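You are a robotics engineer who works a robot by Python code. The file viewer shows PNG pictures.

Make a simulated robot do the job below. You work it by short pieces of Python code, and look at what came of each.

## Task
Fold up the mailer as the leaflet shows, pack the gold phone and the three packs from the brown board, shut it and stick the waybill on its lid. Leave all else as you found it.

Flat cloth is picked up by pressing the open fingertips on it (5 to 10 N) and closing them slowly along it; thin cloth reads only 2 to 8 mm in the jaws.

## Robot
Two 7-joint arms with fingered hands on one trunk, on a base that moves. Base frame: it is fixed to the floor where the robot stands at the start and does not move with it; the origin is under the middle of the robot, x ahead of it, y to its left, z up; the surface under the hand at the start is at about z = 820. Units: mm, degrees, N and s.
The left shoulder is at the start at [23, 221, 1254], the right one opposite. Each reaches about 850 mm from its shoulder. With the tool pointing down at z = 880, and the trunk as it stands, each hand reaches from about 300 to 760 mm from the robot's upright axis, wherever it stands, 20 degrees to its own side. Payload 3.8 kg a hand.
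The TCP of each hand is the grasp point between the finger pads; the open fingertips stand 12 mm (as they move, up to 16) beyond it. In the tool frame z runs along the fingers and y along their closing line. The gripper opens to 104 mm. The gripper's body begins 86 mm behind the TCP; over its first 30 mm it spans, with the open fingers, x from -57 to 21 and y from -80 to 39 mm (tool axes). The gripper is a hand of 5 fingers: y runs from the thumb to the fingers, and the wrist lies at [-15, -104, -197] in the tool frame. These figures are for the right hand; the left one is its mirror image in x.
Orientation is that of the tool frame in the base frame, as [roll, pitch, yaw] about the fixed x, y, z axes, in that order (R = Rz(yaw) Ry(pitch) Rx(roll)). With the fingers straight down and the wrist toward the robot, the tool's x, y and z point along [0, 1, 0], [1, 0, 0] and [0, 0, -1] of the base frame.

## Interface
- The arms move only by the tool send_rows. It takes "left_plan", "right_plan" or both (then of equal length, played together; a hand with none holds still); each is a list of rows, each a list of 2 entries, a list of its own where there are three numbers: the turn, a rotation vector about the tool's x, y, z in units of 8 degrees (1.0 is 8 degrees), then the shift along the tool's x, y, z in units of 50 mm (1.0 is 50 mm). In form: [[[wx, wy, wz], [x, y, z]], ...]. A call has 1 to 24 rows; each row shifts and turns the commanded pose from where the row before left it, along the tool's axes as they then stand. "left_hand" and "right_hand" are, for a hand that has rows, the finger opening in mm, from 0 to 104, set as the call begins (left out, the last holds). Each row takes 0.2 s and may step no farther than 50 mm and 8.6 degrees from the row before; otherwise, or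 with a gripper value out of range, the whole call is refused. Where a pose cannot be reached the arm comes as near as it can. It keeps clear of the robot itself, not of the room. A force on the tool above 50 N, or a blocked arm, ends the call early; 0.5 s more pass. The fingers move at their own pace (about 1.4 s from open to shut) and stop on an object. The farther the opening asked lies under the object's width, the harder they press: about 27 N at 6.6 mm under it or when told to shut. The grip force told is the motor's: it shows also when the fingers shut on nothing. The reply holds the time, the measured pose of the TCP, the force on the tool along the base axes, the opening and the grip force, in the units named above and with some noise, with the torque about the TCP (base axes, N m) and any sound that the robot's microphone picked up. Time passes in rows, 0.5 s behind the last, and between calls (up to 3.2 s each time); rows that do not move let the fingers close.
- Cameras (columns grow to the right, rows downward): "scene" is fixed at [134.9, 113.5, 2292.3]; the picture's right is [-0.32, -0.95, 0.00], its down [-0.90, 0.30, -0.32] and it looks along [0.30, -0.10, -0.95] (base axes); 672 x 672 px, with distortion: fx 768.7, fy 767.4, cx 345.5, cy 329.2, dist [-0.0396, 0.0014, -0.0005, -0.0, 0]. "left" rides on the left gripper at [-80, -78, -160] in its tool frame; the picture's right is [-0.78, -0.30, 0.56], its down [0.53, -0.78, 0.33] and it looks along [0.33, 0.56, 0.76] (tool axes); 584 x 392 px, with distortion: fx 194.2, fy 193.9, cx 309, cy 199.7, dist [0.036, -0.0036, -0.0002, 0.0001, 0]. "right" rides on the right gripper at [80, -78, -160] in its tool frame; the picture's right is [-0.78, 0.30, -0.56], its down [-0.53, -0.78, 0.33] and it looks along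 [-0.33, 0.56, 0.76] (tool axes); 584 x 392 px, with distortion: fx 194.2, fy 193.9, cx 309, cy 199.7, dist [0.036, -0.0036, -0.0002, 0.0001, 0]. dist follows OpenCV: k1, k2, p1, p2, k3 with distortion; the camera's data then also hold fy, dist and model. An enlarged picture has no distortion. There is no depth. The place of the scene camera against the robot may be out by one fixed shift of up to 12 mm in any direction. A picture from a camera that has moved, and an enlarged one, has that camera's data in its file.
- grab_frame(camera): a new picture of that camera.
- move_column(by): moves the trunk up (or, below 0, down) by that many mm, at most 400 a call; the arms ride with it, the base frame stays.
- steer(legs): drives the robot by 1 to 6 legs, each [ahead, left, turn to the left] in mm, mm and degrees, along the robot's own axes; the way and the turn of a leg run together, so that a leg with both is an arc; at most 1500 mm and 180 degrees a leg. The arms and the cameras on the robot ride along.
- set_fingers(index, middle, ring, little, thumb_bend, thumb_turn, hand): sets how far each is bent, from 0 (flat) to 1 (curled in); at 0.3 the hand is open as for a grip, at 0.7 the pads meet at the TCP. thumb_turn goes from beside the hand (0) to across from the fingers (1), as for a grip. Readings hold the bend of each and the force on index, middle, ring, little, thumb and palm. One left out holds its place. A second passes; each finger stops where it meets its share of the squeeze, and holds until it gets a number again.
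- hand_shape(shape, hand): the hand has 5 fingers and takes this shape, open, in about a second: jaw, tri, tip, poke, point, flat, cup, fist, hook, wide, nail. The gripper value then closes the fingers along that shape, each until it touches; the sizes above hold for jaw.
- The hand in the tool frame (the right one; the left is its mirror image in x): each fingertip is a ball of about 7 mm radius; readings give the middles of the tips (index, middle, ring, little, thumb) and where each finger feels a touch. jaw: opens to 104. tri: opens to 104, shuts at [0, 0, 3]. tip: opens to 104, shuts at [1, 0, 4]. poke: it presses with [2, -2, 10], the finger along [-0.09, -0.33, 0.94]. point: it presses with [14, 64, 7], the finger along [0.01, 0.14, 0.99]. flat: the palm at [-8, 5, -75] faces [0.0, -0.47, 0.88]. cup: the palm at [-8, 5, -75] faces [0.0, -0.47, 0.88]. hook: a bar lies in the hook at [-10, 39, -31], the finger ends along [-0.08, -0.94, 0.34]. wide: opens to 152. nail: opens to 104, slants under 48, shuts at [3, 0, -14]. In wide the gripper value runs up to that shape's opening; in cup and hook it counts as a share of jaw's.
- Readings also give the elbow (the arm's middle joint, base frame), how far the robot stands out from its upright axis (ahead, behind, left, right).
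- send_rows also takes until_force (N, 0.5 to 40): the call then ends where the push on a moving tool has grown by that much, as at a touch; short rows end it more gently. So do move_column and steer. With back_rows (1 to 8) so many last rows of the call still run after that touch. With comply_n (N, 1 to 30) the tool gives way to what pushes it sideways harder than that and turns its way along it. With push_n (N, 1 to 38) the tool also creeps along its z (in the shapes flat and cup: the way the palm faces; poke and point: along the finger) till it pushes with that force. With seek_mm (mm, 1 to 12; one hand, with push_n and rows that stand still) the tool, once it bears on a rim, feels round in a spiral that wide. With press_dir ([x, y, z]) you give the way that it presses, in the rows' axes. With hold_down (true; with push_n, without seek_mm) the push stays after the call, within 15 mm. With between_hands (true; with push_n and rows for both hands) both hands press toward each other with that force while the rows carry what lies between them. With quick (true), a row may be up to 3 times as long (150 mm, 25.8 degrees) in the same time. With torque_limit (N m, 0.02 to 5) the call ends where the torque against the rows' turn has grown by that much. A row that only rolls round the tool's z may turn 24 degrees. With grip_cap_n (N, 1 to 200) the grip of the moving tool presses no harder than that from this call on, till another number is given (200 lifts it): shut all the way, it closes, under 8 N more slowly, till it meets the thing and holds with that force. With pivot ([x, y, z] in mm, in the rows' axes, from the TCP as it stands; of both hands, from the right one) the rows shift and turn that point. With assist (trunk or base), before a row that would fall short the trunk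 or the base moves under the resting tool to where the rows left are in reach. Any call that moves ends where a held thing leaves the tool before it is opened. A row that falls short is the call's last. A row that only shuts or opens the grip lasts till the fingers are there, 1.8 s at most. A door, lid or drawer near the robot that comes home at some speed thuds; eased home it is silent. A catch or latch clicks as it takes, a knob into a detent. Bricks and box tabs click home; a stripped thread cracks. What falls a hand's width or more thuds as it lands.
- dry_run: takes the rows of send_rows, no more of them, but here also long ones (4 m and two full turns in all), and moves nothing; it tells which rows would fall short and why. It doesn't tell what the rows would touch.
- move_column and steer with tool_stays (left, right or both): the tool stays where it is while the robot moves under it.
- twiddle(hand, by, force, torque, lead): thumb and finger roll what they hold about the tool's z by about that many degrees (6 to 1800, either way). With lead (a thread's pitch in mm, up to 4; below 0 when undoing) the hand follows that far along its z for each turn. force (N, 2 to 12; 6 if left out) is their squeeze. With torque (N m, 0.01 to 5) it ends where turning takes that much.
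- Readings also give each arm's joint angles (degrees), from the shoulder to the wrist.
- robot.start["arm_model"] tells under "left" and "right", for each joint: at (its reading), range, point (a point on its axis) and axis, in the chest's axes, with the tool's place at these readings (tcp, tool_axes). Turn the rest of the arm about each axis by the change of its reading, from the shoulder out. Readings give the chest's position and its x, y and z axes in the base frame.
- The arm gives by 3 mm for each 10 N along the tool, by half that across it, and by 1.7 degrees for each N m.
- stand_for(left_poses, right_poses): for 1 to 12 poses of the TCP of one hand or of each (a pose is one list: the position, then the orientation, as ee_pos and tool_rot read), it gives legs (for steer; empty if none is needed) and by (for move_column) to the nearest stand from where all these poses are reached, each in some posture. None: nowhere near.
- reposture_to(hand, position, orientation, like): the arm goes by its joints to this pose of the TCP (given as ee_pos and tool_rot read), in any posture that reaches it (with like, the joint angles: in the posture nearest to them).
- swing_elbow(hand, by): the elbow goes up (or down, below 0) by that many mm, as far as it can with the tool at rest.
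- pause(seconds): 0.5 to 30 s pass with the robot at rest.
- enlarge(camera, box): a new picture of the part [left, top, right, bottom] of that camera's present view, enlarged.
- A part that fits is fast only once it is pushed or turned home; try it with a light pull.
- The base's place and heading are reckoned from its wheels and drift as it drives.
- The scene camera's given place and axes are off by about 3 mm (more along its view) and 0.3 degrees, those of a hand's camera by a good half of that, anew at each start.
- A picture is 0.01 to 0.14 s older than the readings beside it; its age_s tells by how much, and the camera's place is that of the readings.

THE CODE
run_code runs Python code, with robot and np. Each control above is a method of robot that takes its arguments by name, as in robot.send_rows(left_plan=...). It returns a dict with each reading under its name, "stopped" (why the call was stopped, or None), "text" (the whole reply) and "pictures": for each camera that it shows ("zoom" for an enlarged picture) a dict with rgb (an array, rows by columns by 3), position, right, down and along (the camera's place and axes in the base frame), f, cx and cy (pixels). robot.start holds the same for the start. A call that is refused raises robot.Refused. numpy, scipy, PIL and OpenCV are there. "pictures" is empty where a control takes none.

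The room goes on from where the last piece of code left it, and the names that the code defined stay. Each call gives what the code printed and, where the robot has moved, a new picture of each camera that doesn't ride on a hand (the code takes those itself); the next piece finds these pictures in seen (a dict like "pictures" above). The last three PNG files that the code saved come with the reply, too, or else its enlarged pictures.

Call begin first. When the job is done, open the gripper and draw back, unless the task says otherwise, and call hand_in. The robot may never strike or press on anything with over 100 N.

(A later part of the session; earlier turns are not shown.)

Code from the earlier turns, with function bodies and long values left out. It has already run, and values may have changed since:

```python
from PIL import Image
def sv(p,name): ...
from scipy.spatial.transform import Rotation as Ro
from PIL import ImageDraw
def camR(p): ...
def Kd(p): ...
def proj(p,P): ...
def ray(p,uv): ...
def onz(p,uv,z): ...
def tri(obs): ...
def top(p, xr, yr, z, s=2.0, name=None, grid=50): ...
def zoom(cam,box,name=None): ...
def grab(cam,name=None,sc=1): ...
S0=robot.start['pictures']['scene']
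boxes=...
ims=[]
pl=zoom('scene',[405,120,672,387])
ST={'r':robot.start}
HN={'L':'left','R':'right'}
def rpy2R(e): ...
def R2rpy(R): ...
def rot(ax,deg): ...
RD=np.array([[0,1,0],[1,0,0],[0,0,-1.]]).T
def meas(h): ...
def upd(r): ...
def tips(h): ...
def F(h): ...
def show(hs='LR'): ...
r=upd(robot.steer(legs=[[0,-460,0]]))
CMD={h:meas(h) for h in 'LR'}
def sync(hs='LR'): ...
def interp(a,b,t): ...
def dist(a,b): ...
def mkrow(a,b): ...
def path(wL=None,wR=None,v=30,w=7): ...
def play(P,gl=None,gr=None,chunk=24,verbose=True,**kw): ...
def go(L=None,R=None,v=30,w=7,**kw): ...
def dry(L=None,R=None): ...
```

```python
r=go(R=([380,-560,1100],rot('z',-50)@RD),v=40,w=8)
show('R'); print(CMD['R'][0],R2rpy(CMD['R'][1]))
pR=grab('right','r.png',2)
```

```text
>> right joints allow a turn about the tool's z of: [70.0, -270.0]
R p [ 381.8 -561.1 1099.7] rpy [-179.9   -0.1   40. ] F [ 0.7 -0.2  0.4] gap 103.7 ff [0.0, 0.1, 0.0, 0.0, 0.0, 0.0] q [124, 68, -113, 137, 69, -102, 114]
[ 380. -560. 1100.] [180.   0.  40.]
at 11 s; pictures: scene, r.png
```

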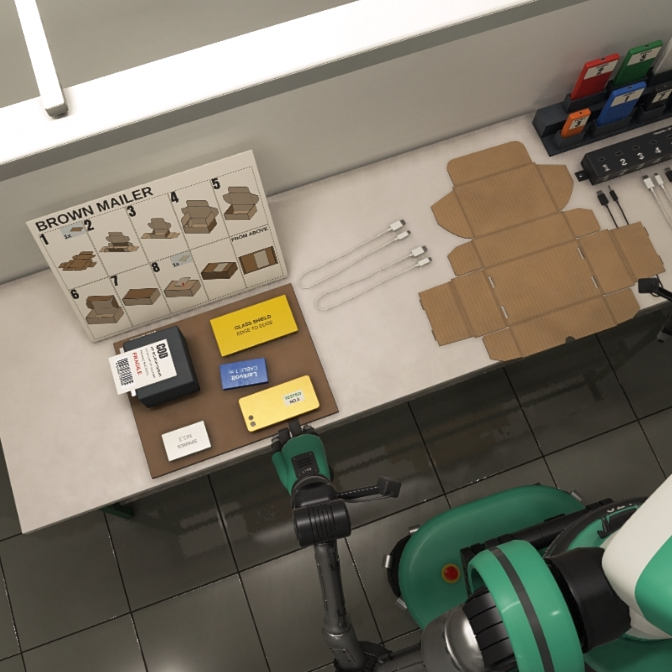

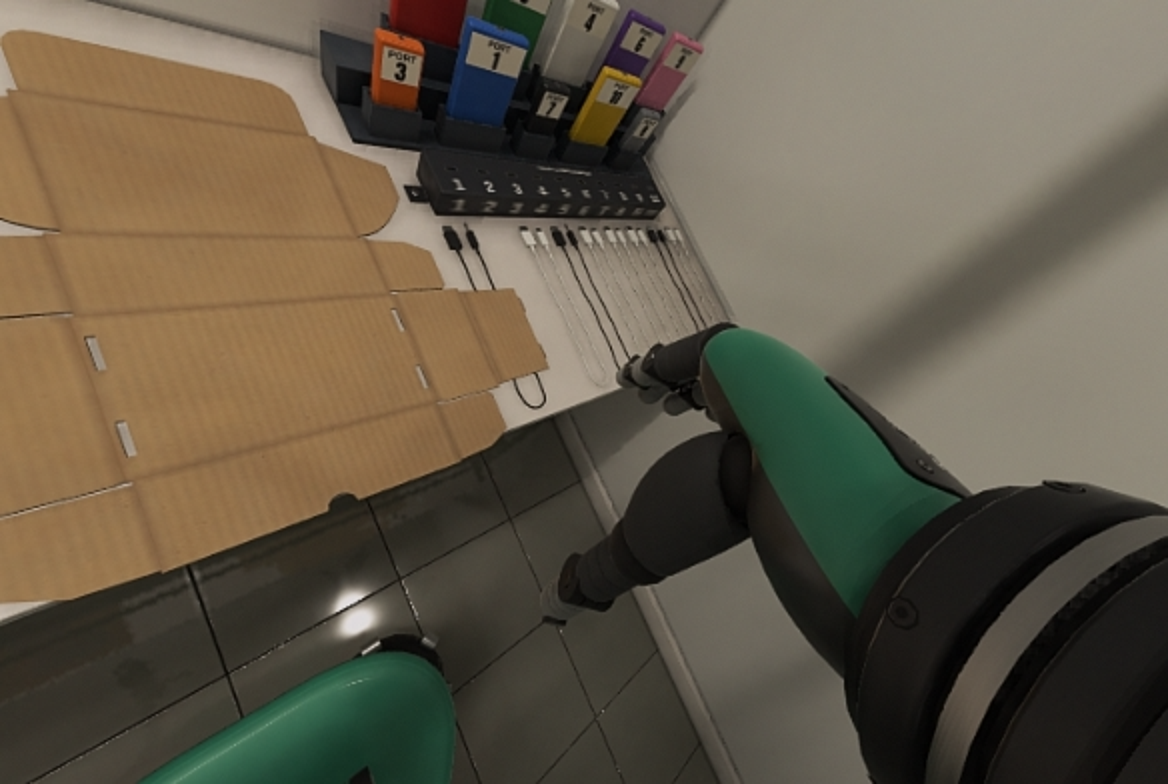

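```python
print(onz(pR,[[650/2,600/2],[560/2,420/2],[720/2,770/2]],0), onz(pR,[[730/2,315/2],[660/2,170/2]],820))
print(dry(R=([330,-640,1100],rot('z',-130)@RD)))
print(dry(R=([330,-640,1100],rot('z',-100)@RD)))
print(ST['r']['right_elbow'],ST['r']['stands out'])
```

```text
[[ -170.7 -1260.6     0. ]
 [  560.1 -1206.8     0. ]
 [ -753.  -1253.7     0. ]] [[  545.4 -1199.    820. ]
 [  904.8 -1197.8   820. ]]
right hand would fall short: row 1 (row 1: joint 3, 7 at its end (1 is at the shoulder); short by 4.0 mm and 3.0 degrees; another posture of the arm reaches the last pose; with assist the robot looks for a place from which the rows are in reach)
right fingertips at the last pose, as now bent (base frame): [[297.0, -689.0, 1097.0], [284.0, -679.0, 1096.0], [271.0, -668.0, 1100.0], [260.0, -657.0, 1119.0], [368.0, -596.0, 1098.0]]
every row is in reach
right fingertips at the last pose, as now bent (base frame): [[326.0, -699.0, 1097.0], [309.0, -697.0, 1096.0], [292.0, -694.0, 1100.0], [278.0, -690.0, 1119.0], [340.0, -583.0, 1098.0]]
[146.0, -780.6, 1316.6] [434.0, 329.0, 490.0, 549.0]
at 11 s; pictures: scene
```

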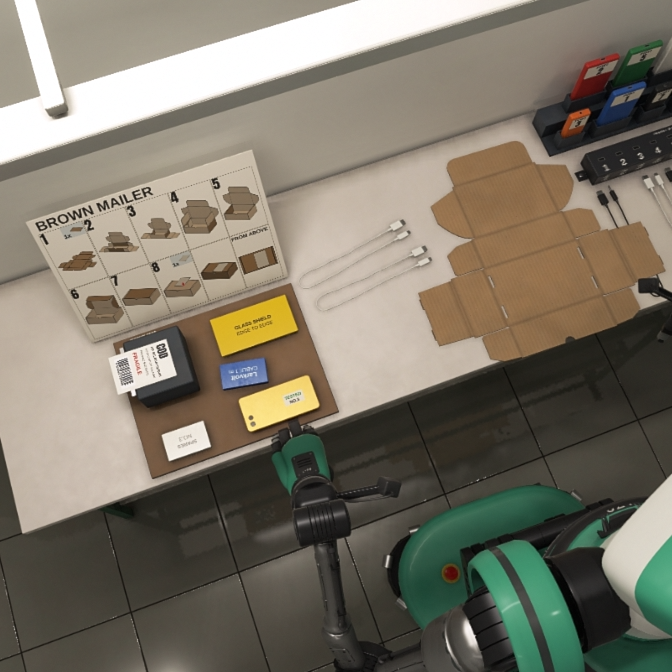

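```python
r=go(R=([340,-620,1100],rot('z',-105)@RD),v=40,w=8)
show('R')
pR=grab('right','r.png',2)
top(pR,(-900,700),(-1300,200),0,s=0.5,name='floor.png',grid=100);
```

```text
>> right joints allow a turn about the tool's z of: [20.0, -40.0]
R p [ 337.8 -622.  1099.9] rpy [179.9   0.1 -14.9] F [-0.6 -1.2  0.5] gap 103.7 ff [0.0, 0.1, 0.1, 0.1, 0.1, 0.0] q [136, 63, -129, 127, 93, -115, 160]
at 13 s; pictures: scene, r.png, floor.png
```

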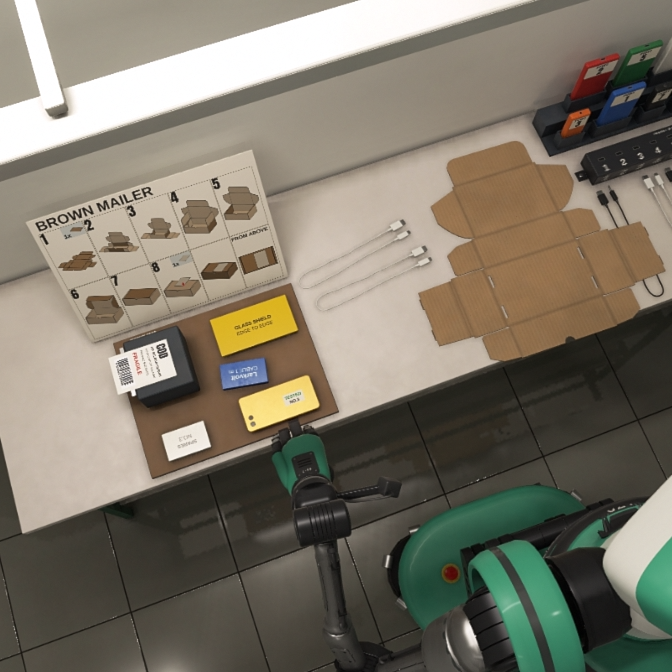

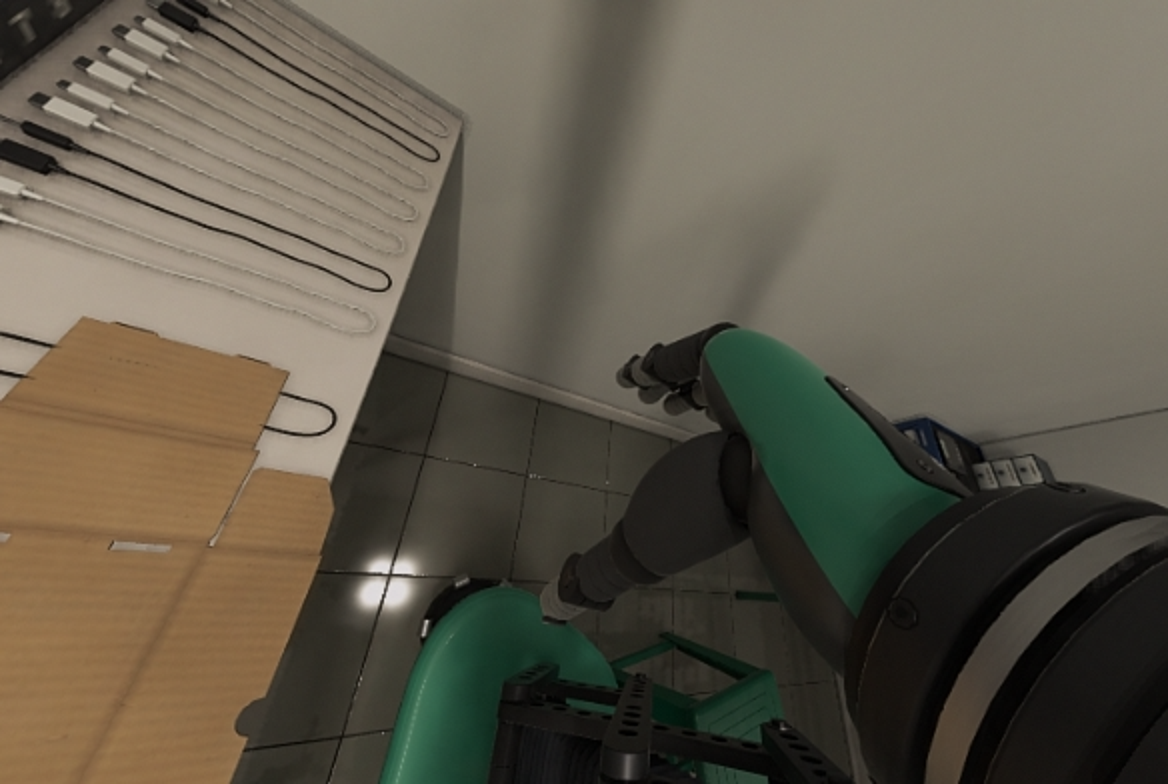

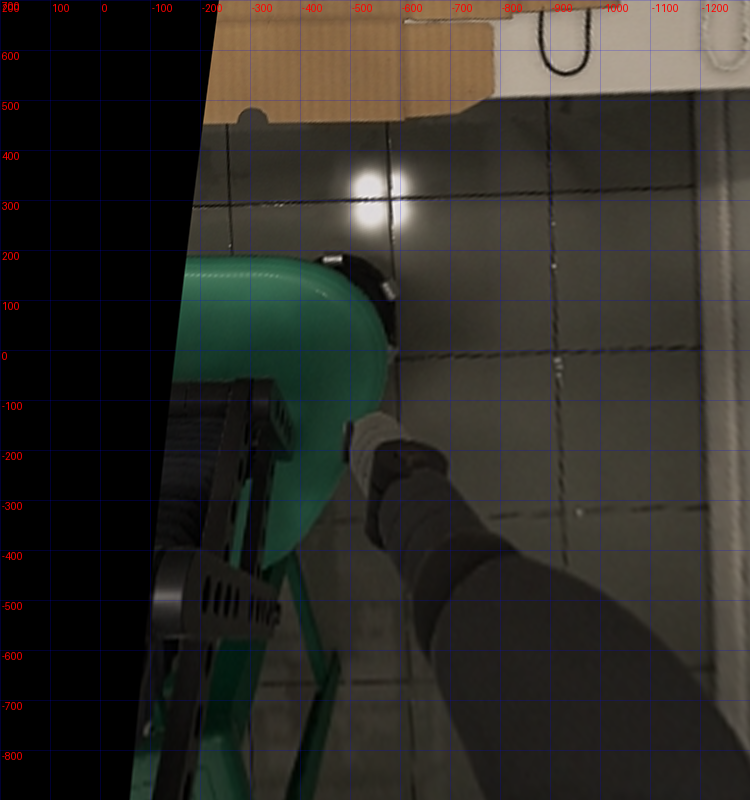

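```python
pz=zoom('right',[260,260,430,392],'z.png')
```

```text
at 13 s; pictures: z.png
```

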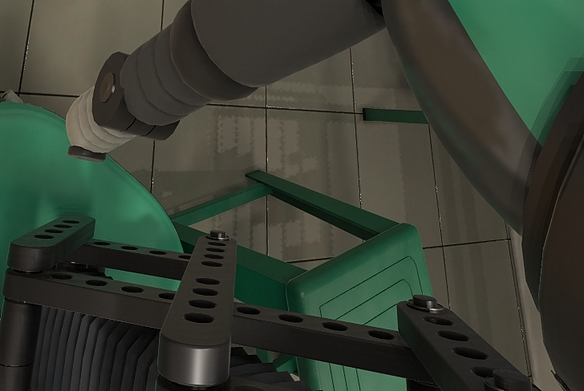

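```python
print(onz(pz,[[250,176]],0))
for z in (400,450): print(onz(pz,[[413,226],[290,283]],z))
r=go(R=([430,-520,1080],RD),v=40,w=8)
show('R'); print(ST['r']['right_elbow'],ST['r']['stands out'])
```

```text
[[-616.3 -466.5    0. ]]
[[-678.7 -429.8  400. ]
 [-369.9 -356.4  400. ]]
[[-614.1 -437.8  450. ]
 [-323.2 -368.6  450. ]]
  >> right joints allow a turn about the tool's z of: [130.0, -220.0]
R p [ 431.3 -522.5 1080. ] rpy [179.6   0.   89.9] F [0.1 0.2 0. ] gap 103.7 ff [0.0, 0.0, 0.0, 0.0, 0.0, 0.1] q [128, 73, -122, 133, 65, -66, 65]
[118.4, -793.7, 1297.5] [506.0, 329.0, 490.0, 565.0]
at 16 s; pictures: scene
```

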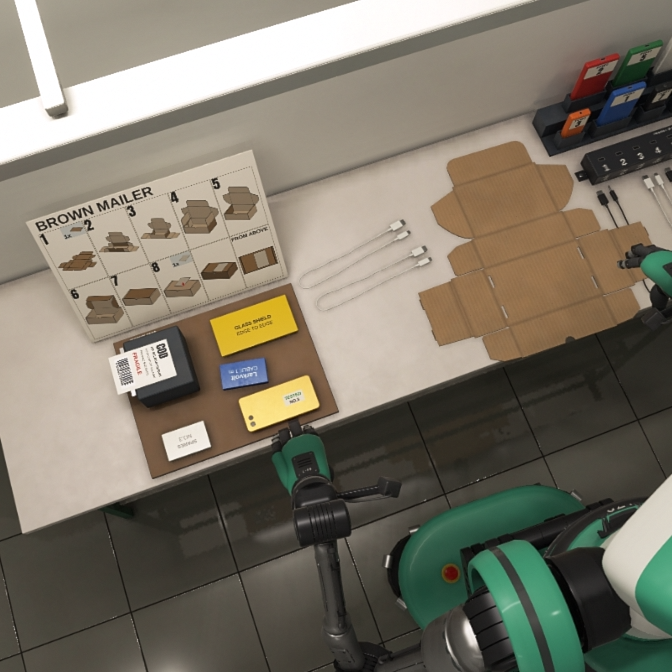

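```python
r=upd(robot.steer(legs=[[75,0,0],[0,-165,0]])); sync()
print(r['stopped'], r['robot x, y, heading'], r['chest position']); show()
```

```text
None [79.0, -469.0, -0.0] [60.0, -464.2, 1256.1]
L p [ 399.7  -70.  1080.4] rpy [-179.9    0.1   90. ] F [ 0.2 -0.2 -0.6] gap 103.8 ff [0.0, 0.0, 0.0, 0.0, 0.0, 0.1] q [-11, 39, 46, 139, 59, -102, 7]
R p [ 506.2 -685.7 1081.1] rpy [179.6   0.2  90. ] F [ 0.2  0.9 -0.7] gap 103.7 ff [0.0, 0.0, 0.1, 0.0, 0.0, 0.0] q [128, 74, -122, 133, 65, -66, 65]
at 18 s; pictures: scene
```

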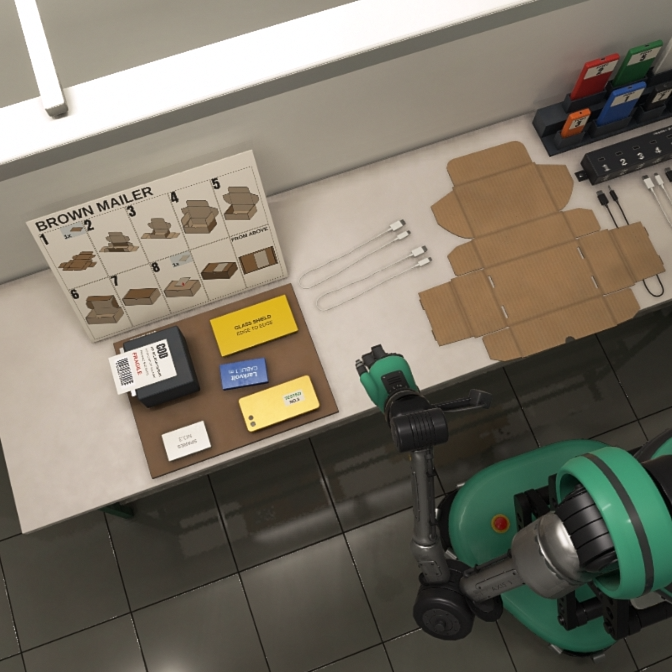

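```python
r=go(L=([480,-250,900],RD),R=([480,-680,900],RD),v=35)
show()
pL=grab('left','l.png',2); pR=grab('right','r.png',2)
a=top(pL,(400,940),(-740,-190),822,s=1.2,name='ta.png'); b=top(pR,(400,940),(-740,-190),822,s=1.2,name='tb.png')
Image.fromarray(np.hstack([np.array(Image.open('ta.png')),np.array(Image.open('tb.png'))])).save('tab.png')
import os; os.remove('ta.png'); os.remove('tb.png')
```

```text
>> left joints allow a turn about the tool's z of: [230.0, -90.0] | right joints allow a turn about the tool's z of: [110.0, -40.0]
L p [ 480.9 -251.8  899.1] rpy [-179.9    0.    90. ] F [0.1 0.3 0.3] gap 103.8 ff [0.1, 0.1, 0.0, 0.1, 0.0, 0.1] q [-5, 31, -10, 130, 14, -79, 27]
R p [ 478.  -682.   899.7] rpy [-179.9    0.    90.1] F [-0.8 -0.2  0.4] gap 103.7 ff [0.0, 0.1, 0.1, 0.0, 0.1, 0.0] q [96, 70, -124, 131, 28, -56, 86]
at 21 s; pictures: scene, l.png, r.png, tab.png
```

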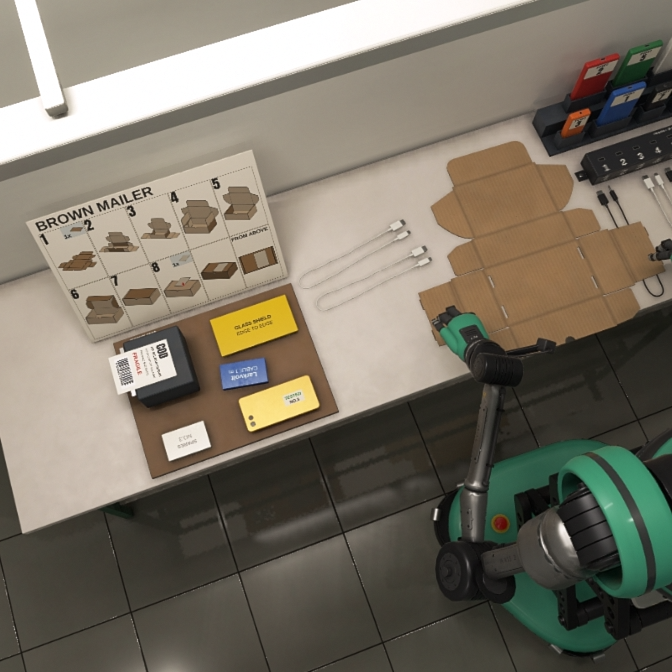

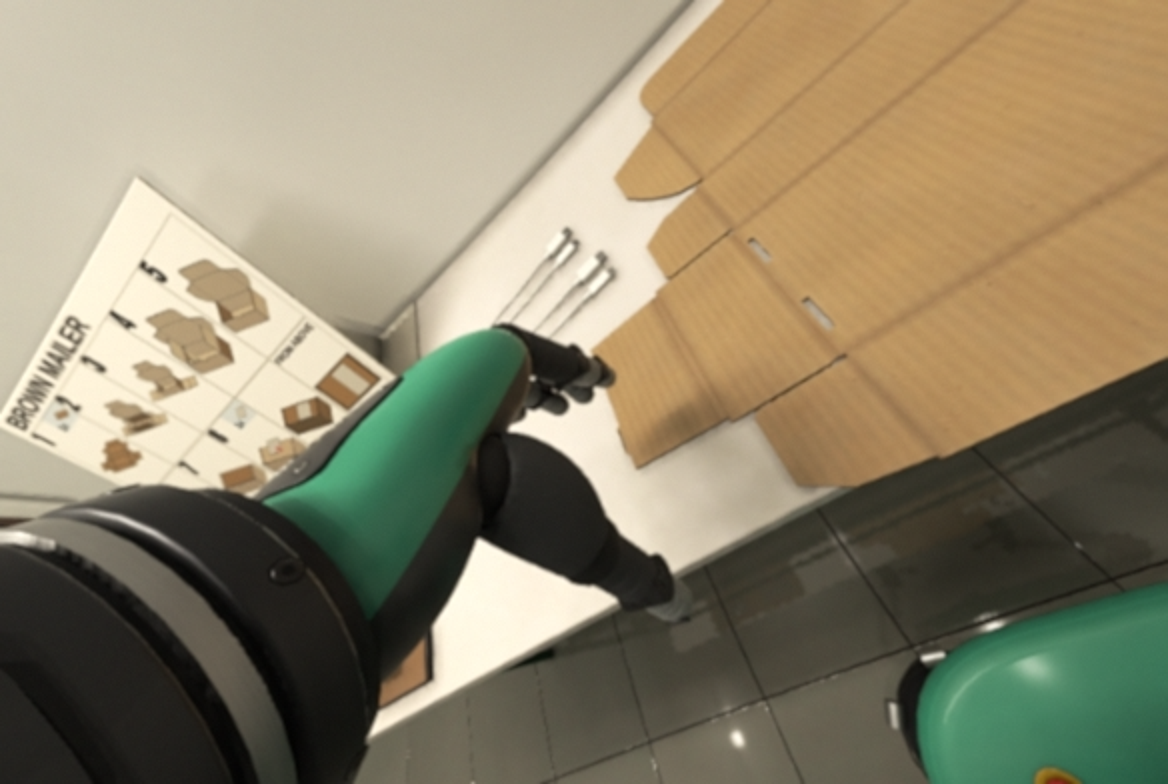

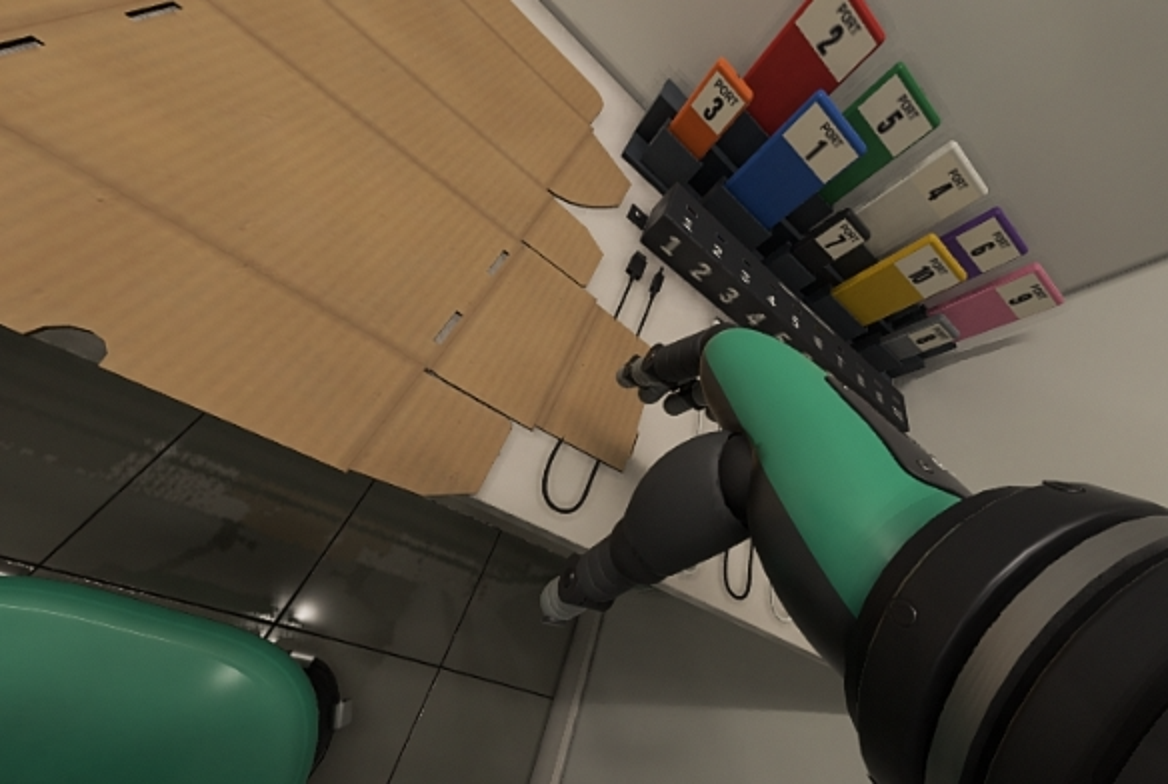

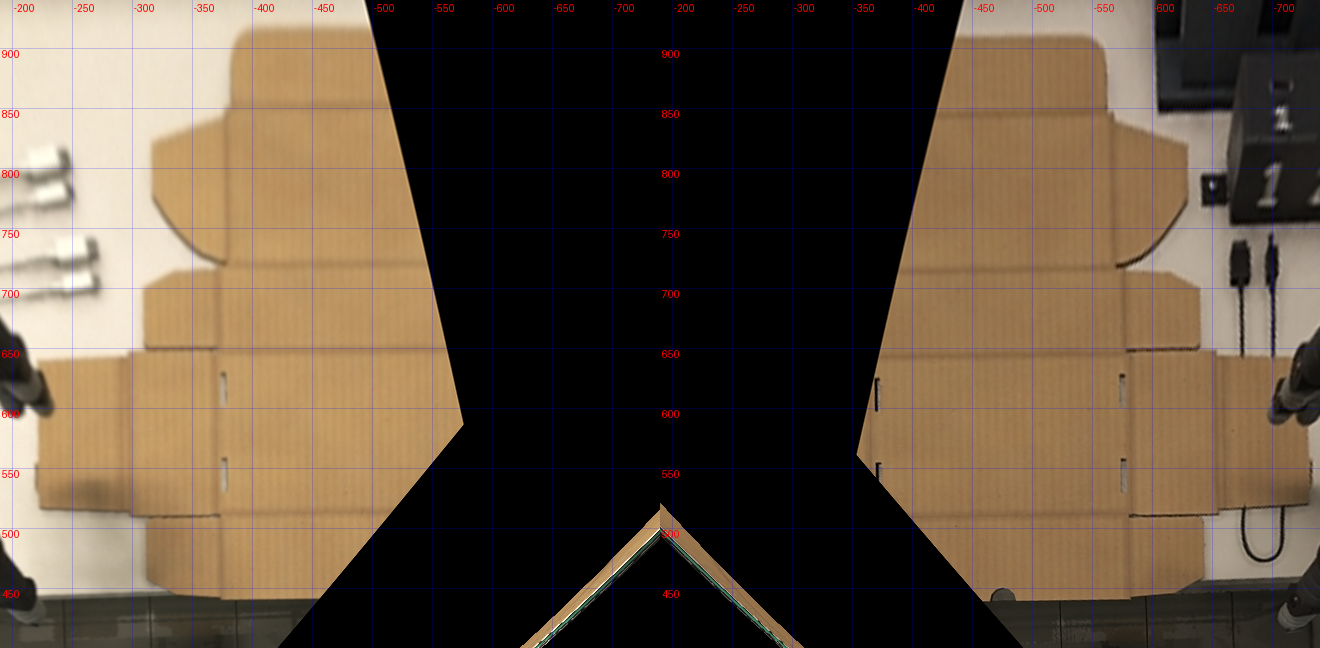

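```python
r=go(L=([520,-330,960],rot('z',-90)@RD),R=([480,-680,960],RD),v=35)
show()
def shape(h,s):
    r=upd(robot.hand_shape(shape=s,hand=HN[h])); return r
def fing(h,**k):
    r=upd(robot.set_fingers(hand=HN[h],**k)); return r
def look(cam,P,half,name=None):
    p=grab(cam); uv=proj(p,P)[0]
    d=np.dot(np.array(P)-p['position'],p['along']); hp=half*p['f']/d
    H,W=p['rgb'].shape[:2]; hx=hp*W/H
    hx=min(hx,W/2); hp=min(hp,H/2)
    u=np.clip(uv[0],hx,W-hx); v=np.clip(uv[1],hp,H-hp)
    return zoom(cam,[u-hx,v-hp,u+hx,v+hp],name)
def tile(ps,name,n=2):
    ims=[np.asarray(p['rgb'] if isinstance(p,dict) else p).astype(np.uint8) for p in ps]
    H=max(i.shape[0] for i in ims); W=max(i.shape[1] for i in ims)
    ims=[np.pad(i,((0,H-i.shape[0]),(0,W-i.shape[1]),(0,0))) for i in ims]
    while len(ims)%n: ims.append(np.zeros_like(ims[0]))
    Image.fromarray(np.vstack([np.hstack(ims[i:i+n]) for i in range(0,len(ims),n)])).save(name)
grab('left','l.png',2);
```

```text
>> left joints allow a turn about the tool's z of: [140.0, -130.0] | right joints allow a turn about the tool's z of: [100.0, -230.0]
L p [ 521.1 -332.9  961.1] rpy [-179.8   -0.1    0. ] F [-0.2  0.6  0.5] gap 103.8 ff [0.0, 0.0, 0.0, 0.1, 0.1, 0.1] q [35, 34, -26, 100, 77, -92, -54]
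R p [ 481.4 -682.8  959.6] rpy [-179.9   -0.1   90.1] F [0.1 0.7 0.2] gap 103.7 ff [0.0, 0.0, 0.0, 0.0, 0.1, 0.1] q [102, 74, -120, 136, 39, -61, 77]
at 24 s; pictures: scene, l.png
```

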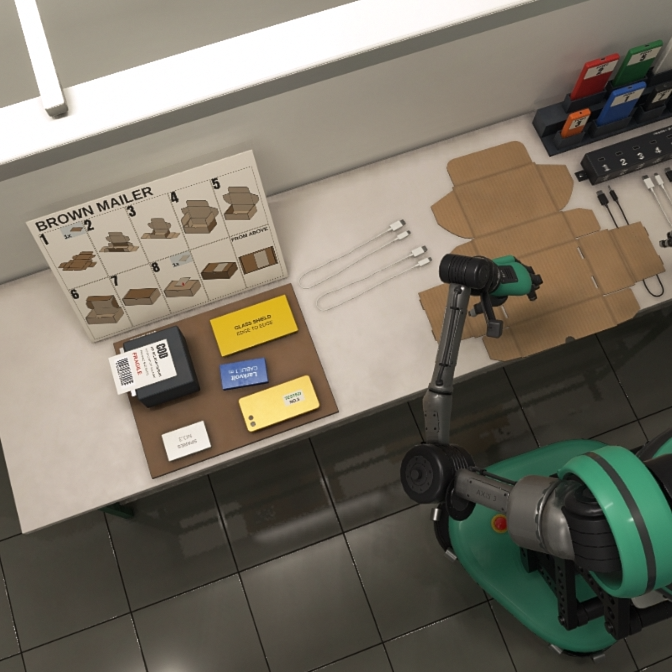

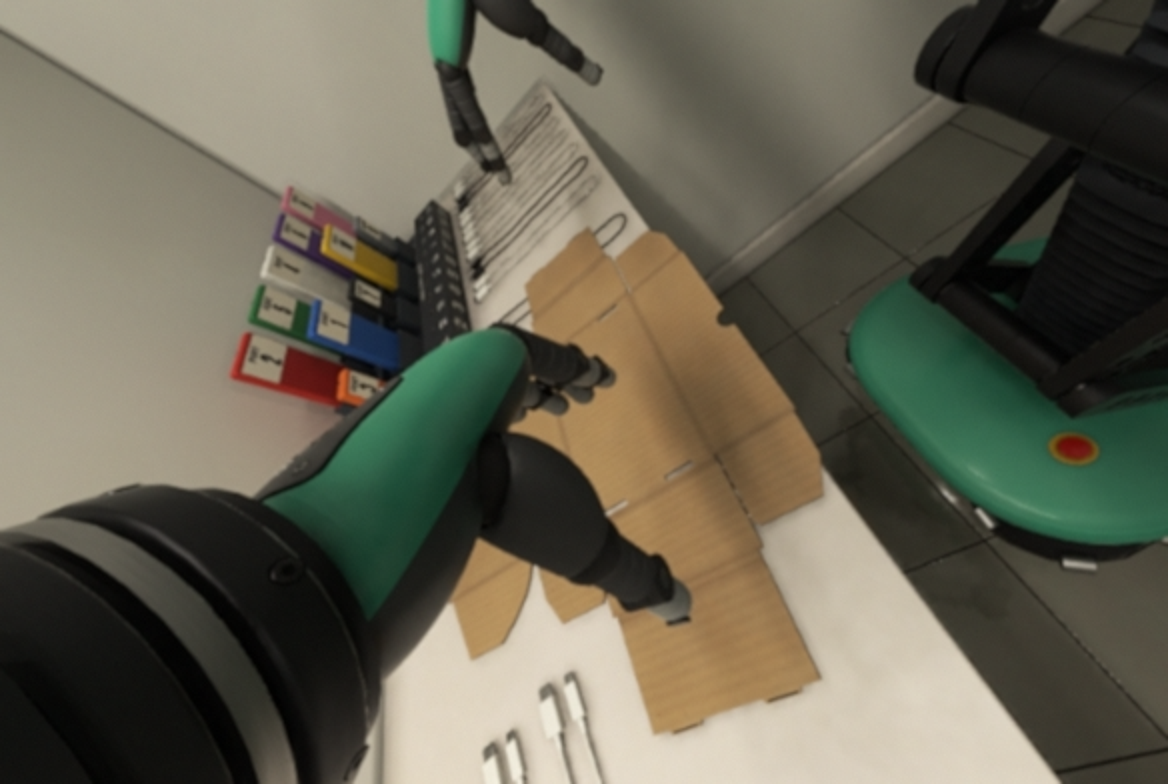

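```python
r=go(L=([530,-360,920],rot('x',-25)@rot('z',-90)@RD),R=([450,-580,900],RD),v=35)
show()
ps=[]
for s,g in [('jaw',0),('nail',104),('nail',40),('nail',0),('poke',None),('point',None),('flat',None),('hook',None)]:
    shape('R',s)
    if g is not None: go(R=[CMD['R']],gr=g,verbose=False)
    print(s,g,ST['r']['right_bend'],ST['r']['right_fingertips'],ST['r']['right_finger_gap'])
    ps.append(look('left',CMD['R'][0]+[10,0,50],90))
tile(ps[:4],'a.png'); tile(ps[4:],'b.png')
```

```text
>> left joints allow a turn about the tool's z of: [120.0, -160.0] | right joints allow a turn about the tool's z of: [90.0, -60.0]
L p [ 529.4 -363.4  920.7] rpy [155.1  -0.2   0. ] F [ 0.1 -0.3  0.4] gap 103.8 ff [0.0, 0.0, 0.0, 0.1, 0.0, 0.1] q [25, 27, -18, 87, 92, -82, -74]
R p [ 450.4 -583.3  898.7] rpy [-179.9    0.    90. ] F [-0.4  0.3 -0.6] gap 103.7 ff [0.1, 0.1, 0.0, 0.1, 0.0, 0.1] q [90, 50, -120, 132, 26, -71, 101]
jaw 0 [0.69, 0.71, 0.71, 0.71, 0.7, 1.0] [[5.3, 4.2, 5.2], [-11.7, 3.2, 4.7], [-27.4, 4.7, -0.3], [-42.7, 6.1, -11.9], [-0.2, -6.8, 3.2]] 0.1
nail 104 [0.3, 0.93, 0.94, 0.96, 0.33, 0.97] [[0.1, 58.1, 2.0], [-9.2, -2.7, -46.6], [-24.9, -7.5, -53.8], [-36.0, -8.0, -62.2], [-0.2, -60.0, 2.6]] 98.9
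nail 40 [0.69, 0.94, 0.96, 0.97, 0.45, 1.0] [[1.8, 24.5, -15.2], [-8.7, -3.8, -47.9], [-24.9, -7.3, -56.5], [-36.0, -8.2, -63.5], [2.0, -25.2, -15.6]] 39.0
nail 0 [0.76, 0.93, 0.95, 0.96, 0.5, 1.0] [[3.2, 5.5, -13.1], [-8.7, -4.4, -47.0], [-25.2, -6.9, -55.6], [-36.1, -7.3, -62.1], [2.1, -7.0, -14.9]] 0.0
poke None [0.7, 0.92, 0.92, 0.92, 1.0, 0.94] [[2.8, 4.1, 3.9], [-9.0, -3.0, -44.7], [-24.9, -7.1, -49.9], [-38.8, -8.8, -56.0], [11.7, 0.8, -39.5]] 0.0
point None [0.27, 0.97, 0.97, 0.96, 0.99, 0.59] [[12.2, 61.6, 2.6], [-9.6, -7.6, -54.2], [-24.8, -11.2, -57.5], [-36.9, -10.8, -60.0], [18.4, 33.3, -27.1]] 0.0
flat None [0.04, 0.05, 0.08, 0.16, 0.33, 0.26] [[11.3, 91.7, -18.1], [-12.6, 99.7, -12.9], [-31.8, 89.4, -14.7], [-56.4, 66.8, -27.4], [39.9, 55.8, -46.4]] 0.0
hook None [0.57, 0.49, 0.54, 0.62, 0.77, 0.15] [[7.6, 35.2, -15.1], [-10.6, 40.5, -10.1], [-29.3, 35.8, -14.2], [-47.8, 26.3, -29.3], [48.8, 50.1, -42.8]] 39.9
at 44 s; pictures: scene, a.png, b.png
```

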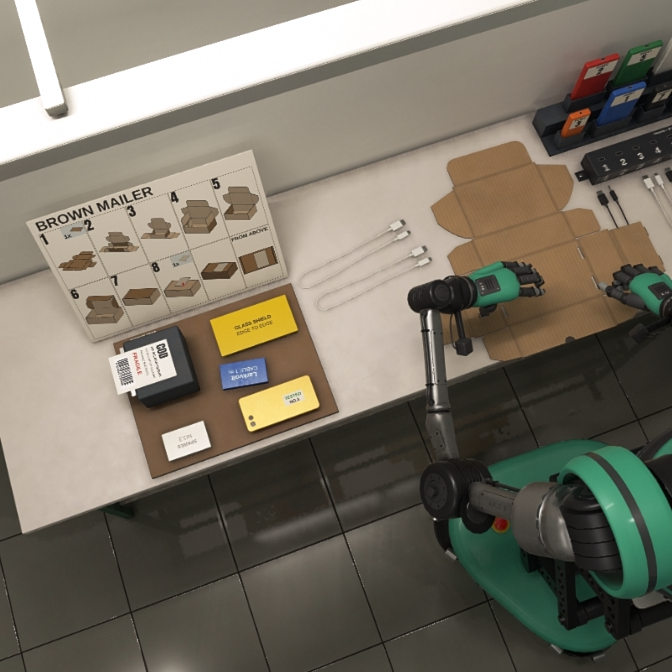

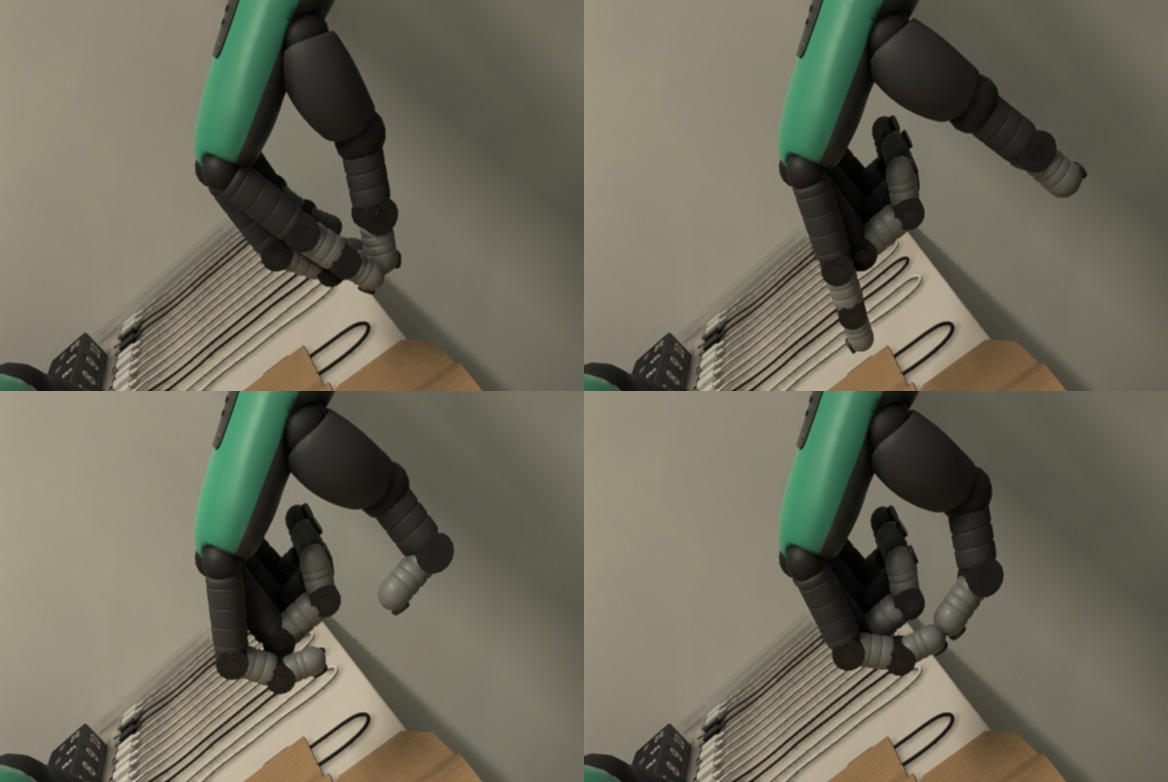

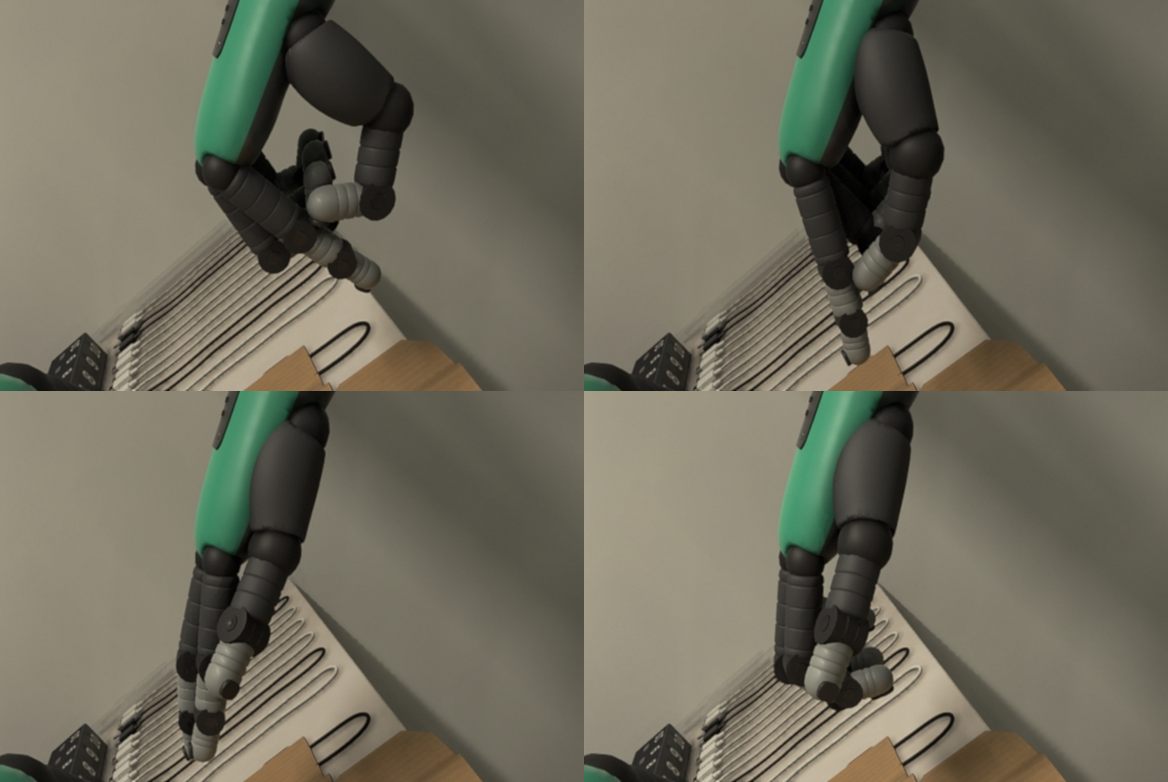

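```python
BOX={'o':np.array([512.5,-474.5,822.0]),'yaw':0.55}
def B2W(P):
    return np.array(P,float)@rot('z',BOX['yaw']).T+BOX['o']
def W2B(P):
    return (np.array(P,float)-BOX['o'])@rot('z',BOX['yaw'])
D_=132.5
def hinge(P,p0,ax,a):
    p0=np.array(p0,float); return (P-p0)@rot(ax,a).T+p0
ANG=dict(f=0,b=0,lid=0,tuck=0,efL=0,efR=0,ebL=0,ebR=0,wL=0,wR=0,sL=0,sR=0,tL=0,tR=0,iL=0,iR=0)
def panels(A=None):
    a=dict(ANG); a.update(A or {}); out={}
    def P(l,s=1): return np.array([[u,s*v,0.] for u,v in l])
    hf=lambda X: hinge(X,[0,0,0],[0,1,0],a['f'])
    hb=lambda X: hinge(X,[D_,0,0],[0,-1,0],a['b'])
    hl=lambda X: hb(hinge(X,[D_+70,0,0],[0,-1,0],a['lid']))
    out['base']=P([(0,107.5),(D_,107.5),(D_,-107.5),(0,-107.5)])
    out['f']=hf(P([(0,104.5),(-70.5,104.5),(-70.5,-104.5),(0,-104.5)]))
    out['b']=hb(P([(D_,104.5),(D_+70,104.5),(D_+70,-104.5),(D_,-104.5)]))
    out['lid']=hl(P([(D_+70,97),(332,97),(332,-97),(D_+70,-97)]))
    out['tuck']=hl(hinge(P([(332,92),(375,92),(390,86),(397,70),(397,-70),(390,-86),(375,-92),(332,-92)]),[332,0,0],[0,-1,0],a['tuck']))
    for n,s in (('L',1),('R',-1)):
        out['ef'+n]=hf(hinge(P([(-2,104.5),(-2,163),(-6,166.5),(-52,166.5),(-66,142),(-68,104.5)],s),[0,s*104.5,0],[s,0,0],a['ef'+n]))
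        out['eb'+n]=hb(hinge(P([(D_+2,104.5),(D_+2,163),(D_+6,166.5),(D_+52,166.5),(D_+66,142),(D_+68,104.5)],s),[0,s*104.5,0],[s,0,0],a['eb'+n]))
        out['w'+n]=hl(hinge(P([(205,97),(211,118),(229,140),(260,158),(303,158),(325,97)],s),[0,s*97,0],[s,0,0],a['w'+n]))
        hs=lambda X: hinge(X,[0,s*107.5,0],[s,0,0],a['s'+n])
        ht=lambda X: hs(hinge(X,[0,s*179,0],[s,0,0],a['t'+n]))
        hi=lambda X: ht(hinge(X,[0,s*185,0],[s,0,0],a['i'+n]))
        out['s'+n]=hs(P([(-1.5,107.5),(-1.5,179),(D_+1.5,179),(D_+1.5,107.5)],s))
        out['t'+n]=ht(P([(2.5,179),(2.5,185),(D_-2.5,185),(D_-2.5,179)],s))
        out['i'+n]=hi(P([(2.5,185),(5.5,254),(19,254),(19,257),(43,257),(43,254),(89,254),(89,257),(113,257),(113,254),(D_-5.5,254),(D_-2.5,185)],s))
        out['k1'+n]=P([(17,99),(45,99),(45,103.5),(17,103.5)],s); out['k2'+n]=P([(87.5,99),(115.5,99),(115.5,103.5),(87.5,103.5)],s)
    return out
SCOFF=np.array([4.,-12,0])   # robot-reckoned = scene + SCOFF
def fixs(p):
    if np.linalg.norm(np.array(p['position'])-S0['position'])<1:
        p=dict(p); p['position']=np.array(p['position'])+SCOFF
    return p
def over(p,A=None,name=None,sc=1,pts=None,only=None):
    p=fixs(p)
    I=Image.fromarray(np.asarray(p['rgb']).astype(np.uint8))
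    if sc!=1: I=I.resize((int(I.width*sc),int(I.height*sc)),Image.BICUBIC)
    D=ImageDraw.Draw(I,'RGBA')
    for k,X in panels(A).items():
        if only is not None and k not in only: continue
        X=B2W(X)
        for i in range(len(X)):
            uv=(proj(p,np.linspace(X[i],X[(i+1)%len(X)],6))+0.5)*sc-0.5
            if uv.min()>-3000 and uv.max()<5000: D.line([tuple(x) for x in uv],fill=(0,255,255,170))
    if pts is not None:
        for u,v in (proj(p,pts)+0.5)*sc-0.5: D.ellipse([u-2,v-2,u+2,v+2],fill=(255,0,0,255))
    if name: I.save(name)
    return np.array(I)
shape('R','nail'); go(R=[CMD['R']],gr=40,verbose=False)
t=tips('R')
a=look('left',(t[0]+t[4])/2,30); b=look('right',(t[0]+t[4])/2,30)
tile([a,b],'a.png')
over(grab('left'),name='l.png',sc=2); over(grab('right'),name='r.png',sc=2);
```

```text
at 47 s; pictures: scene, a.png, l.png, r.png
```

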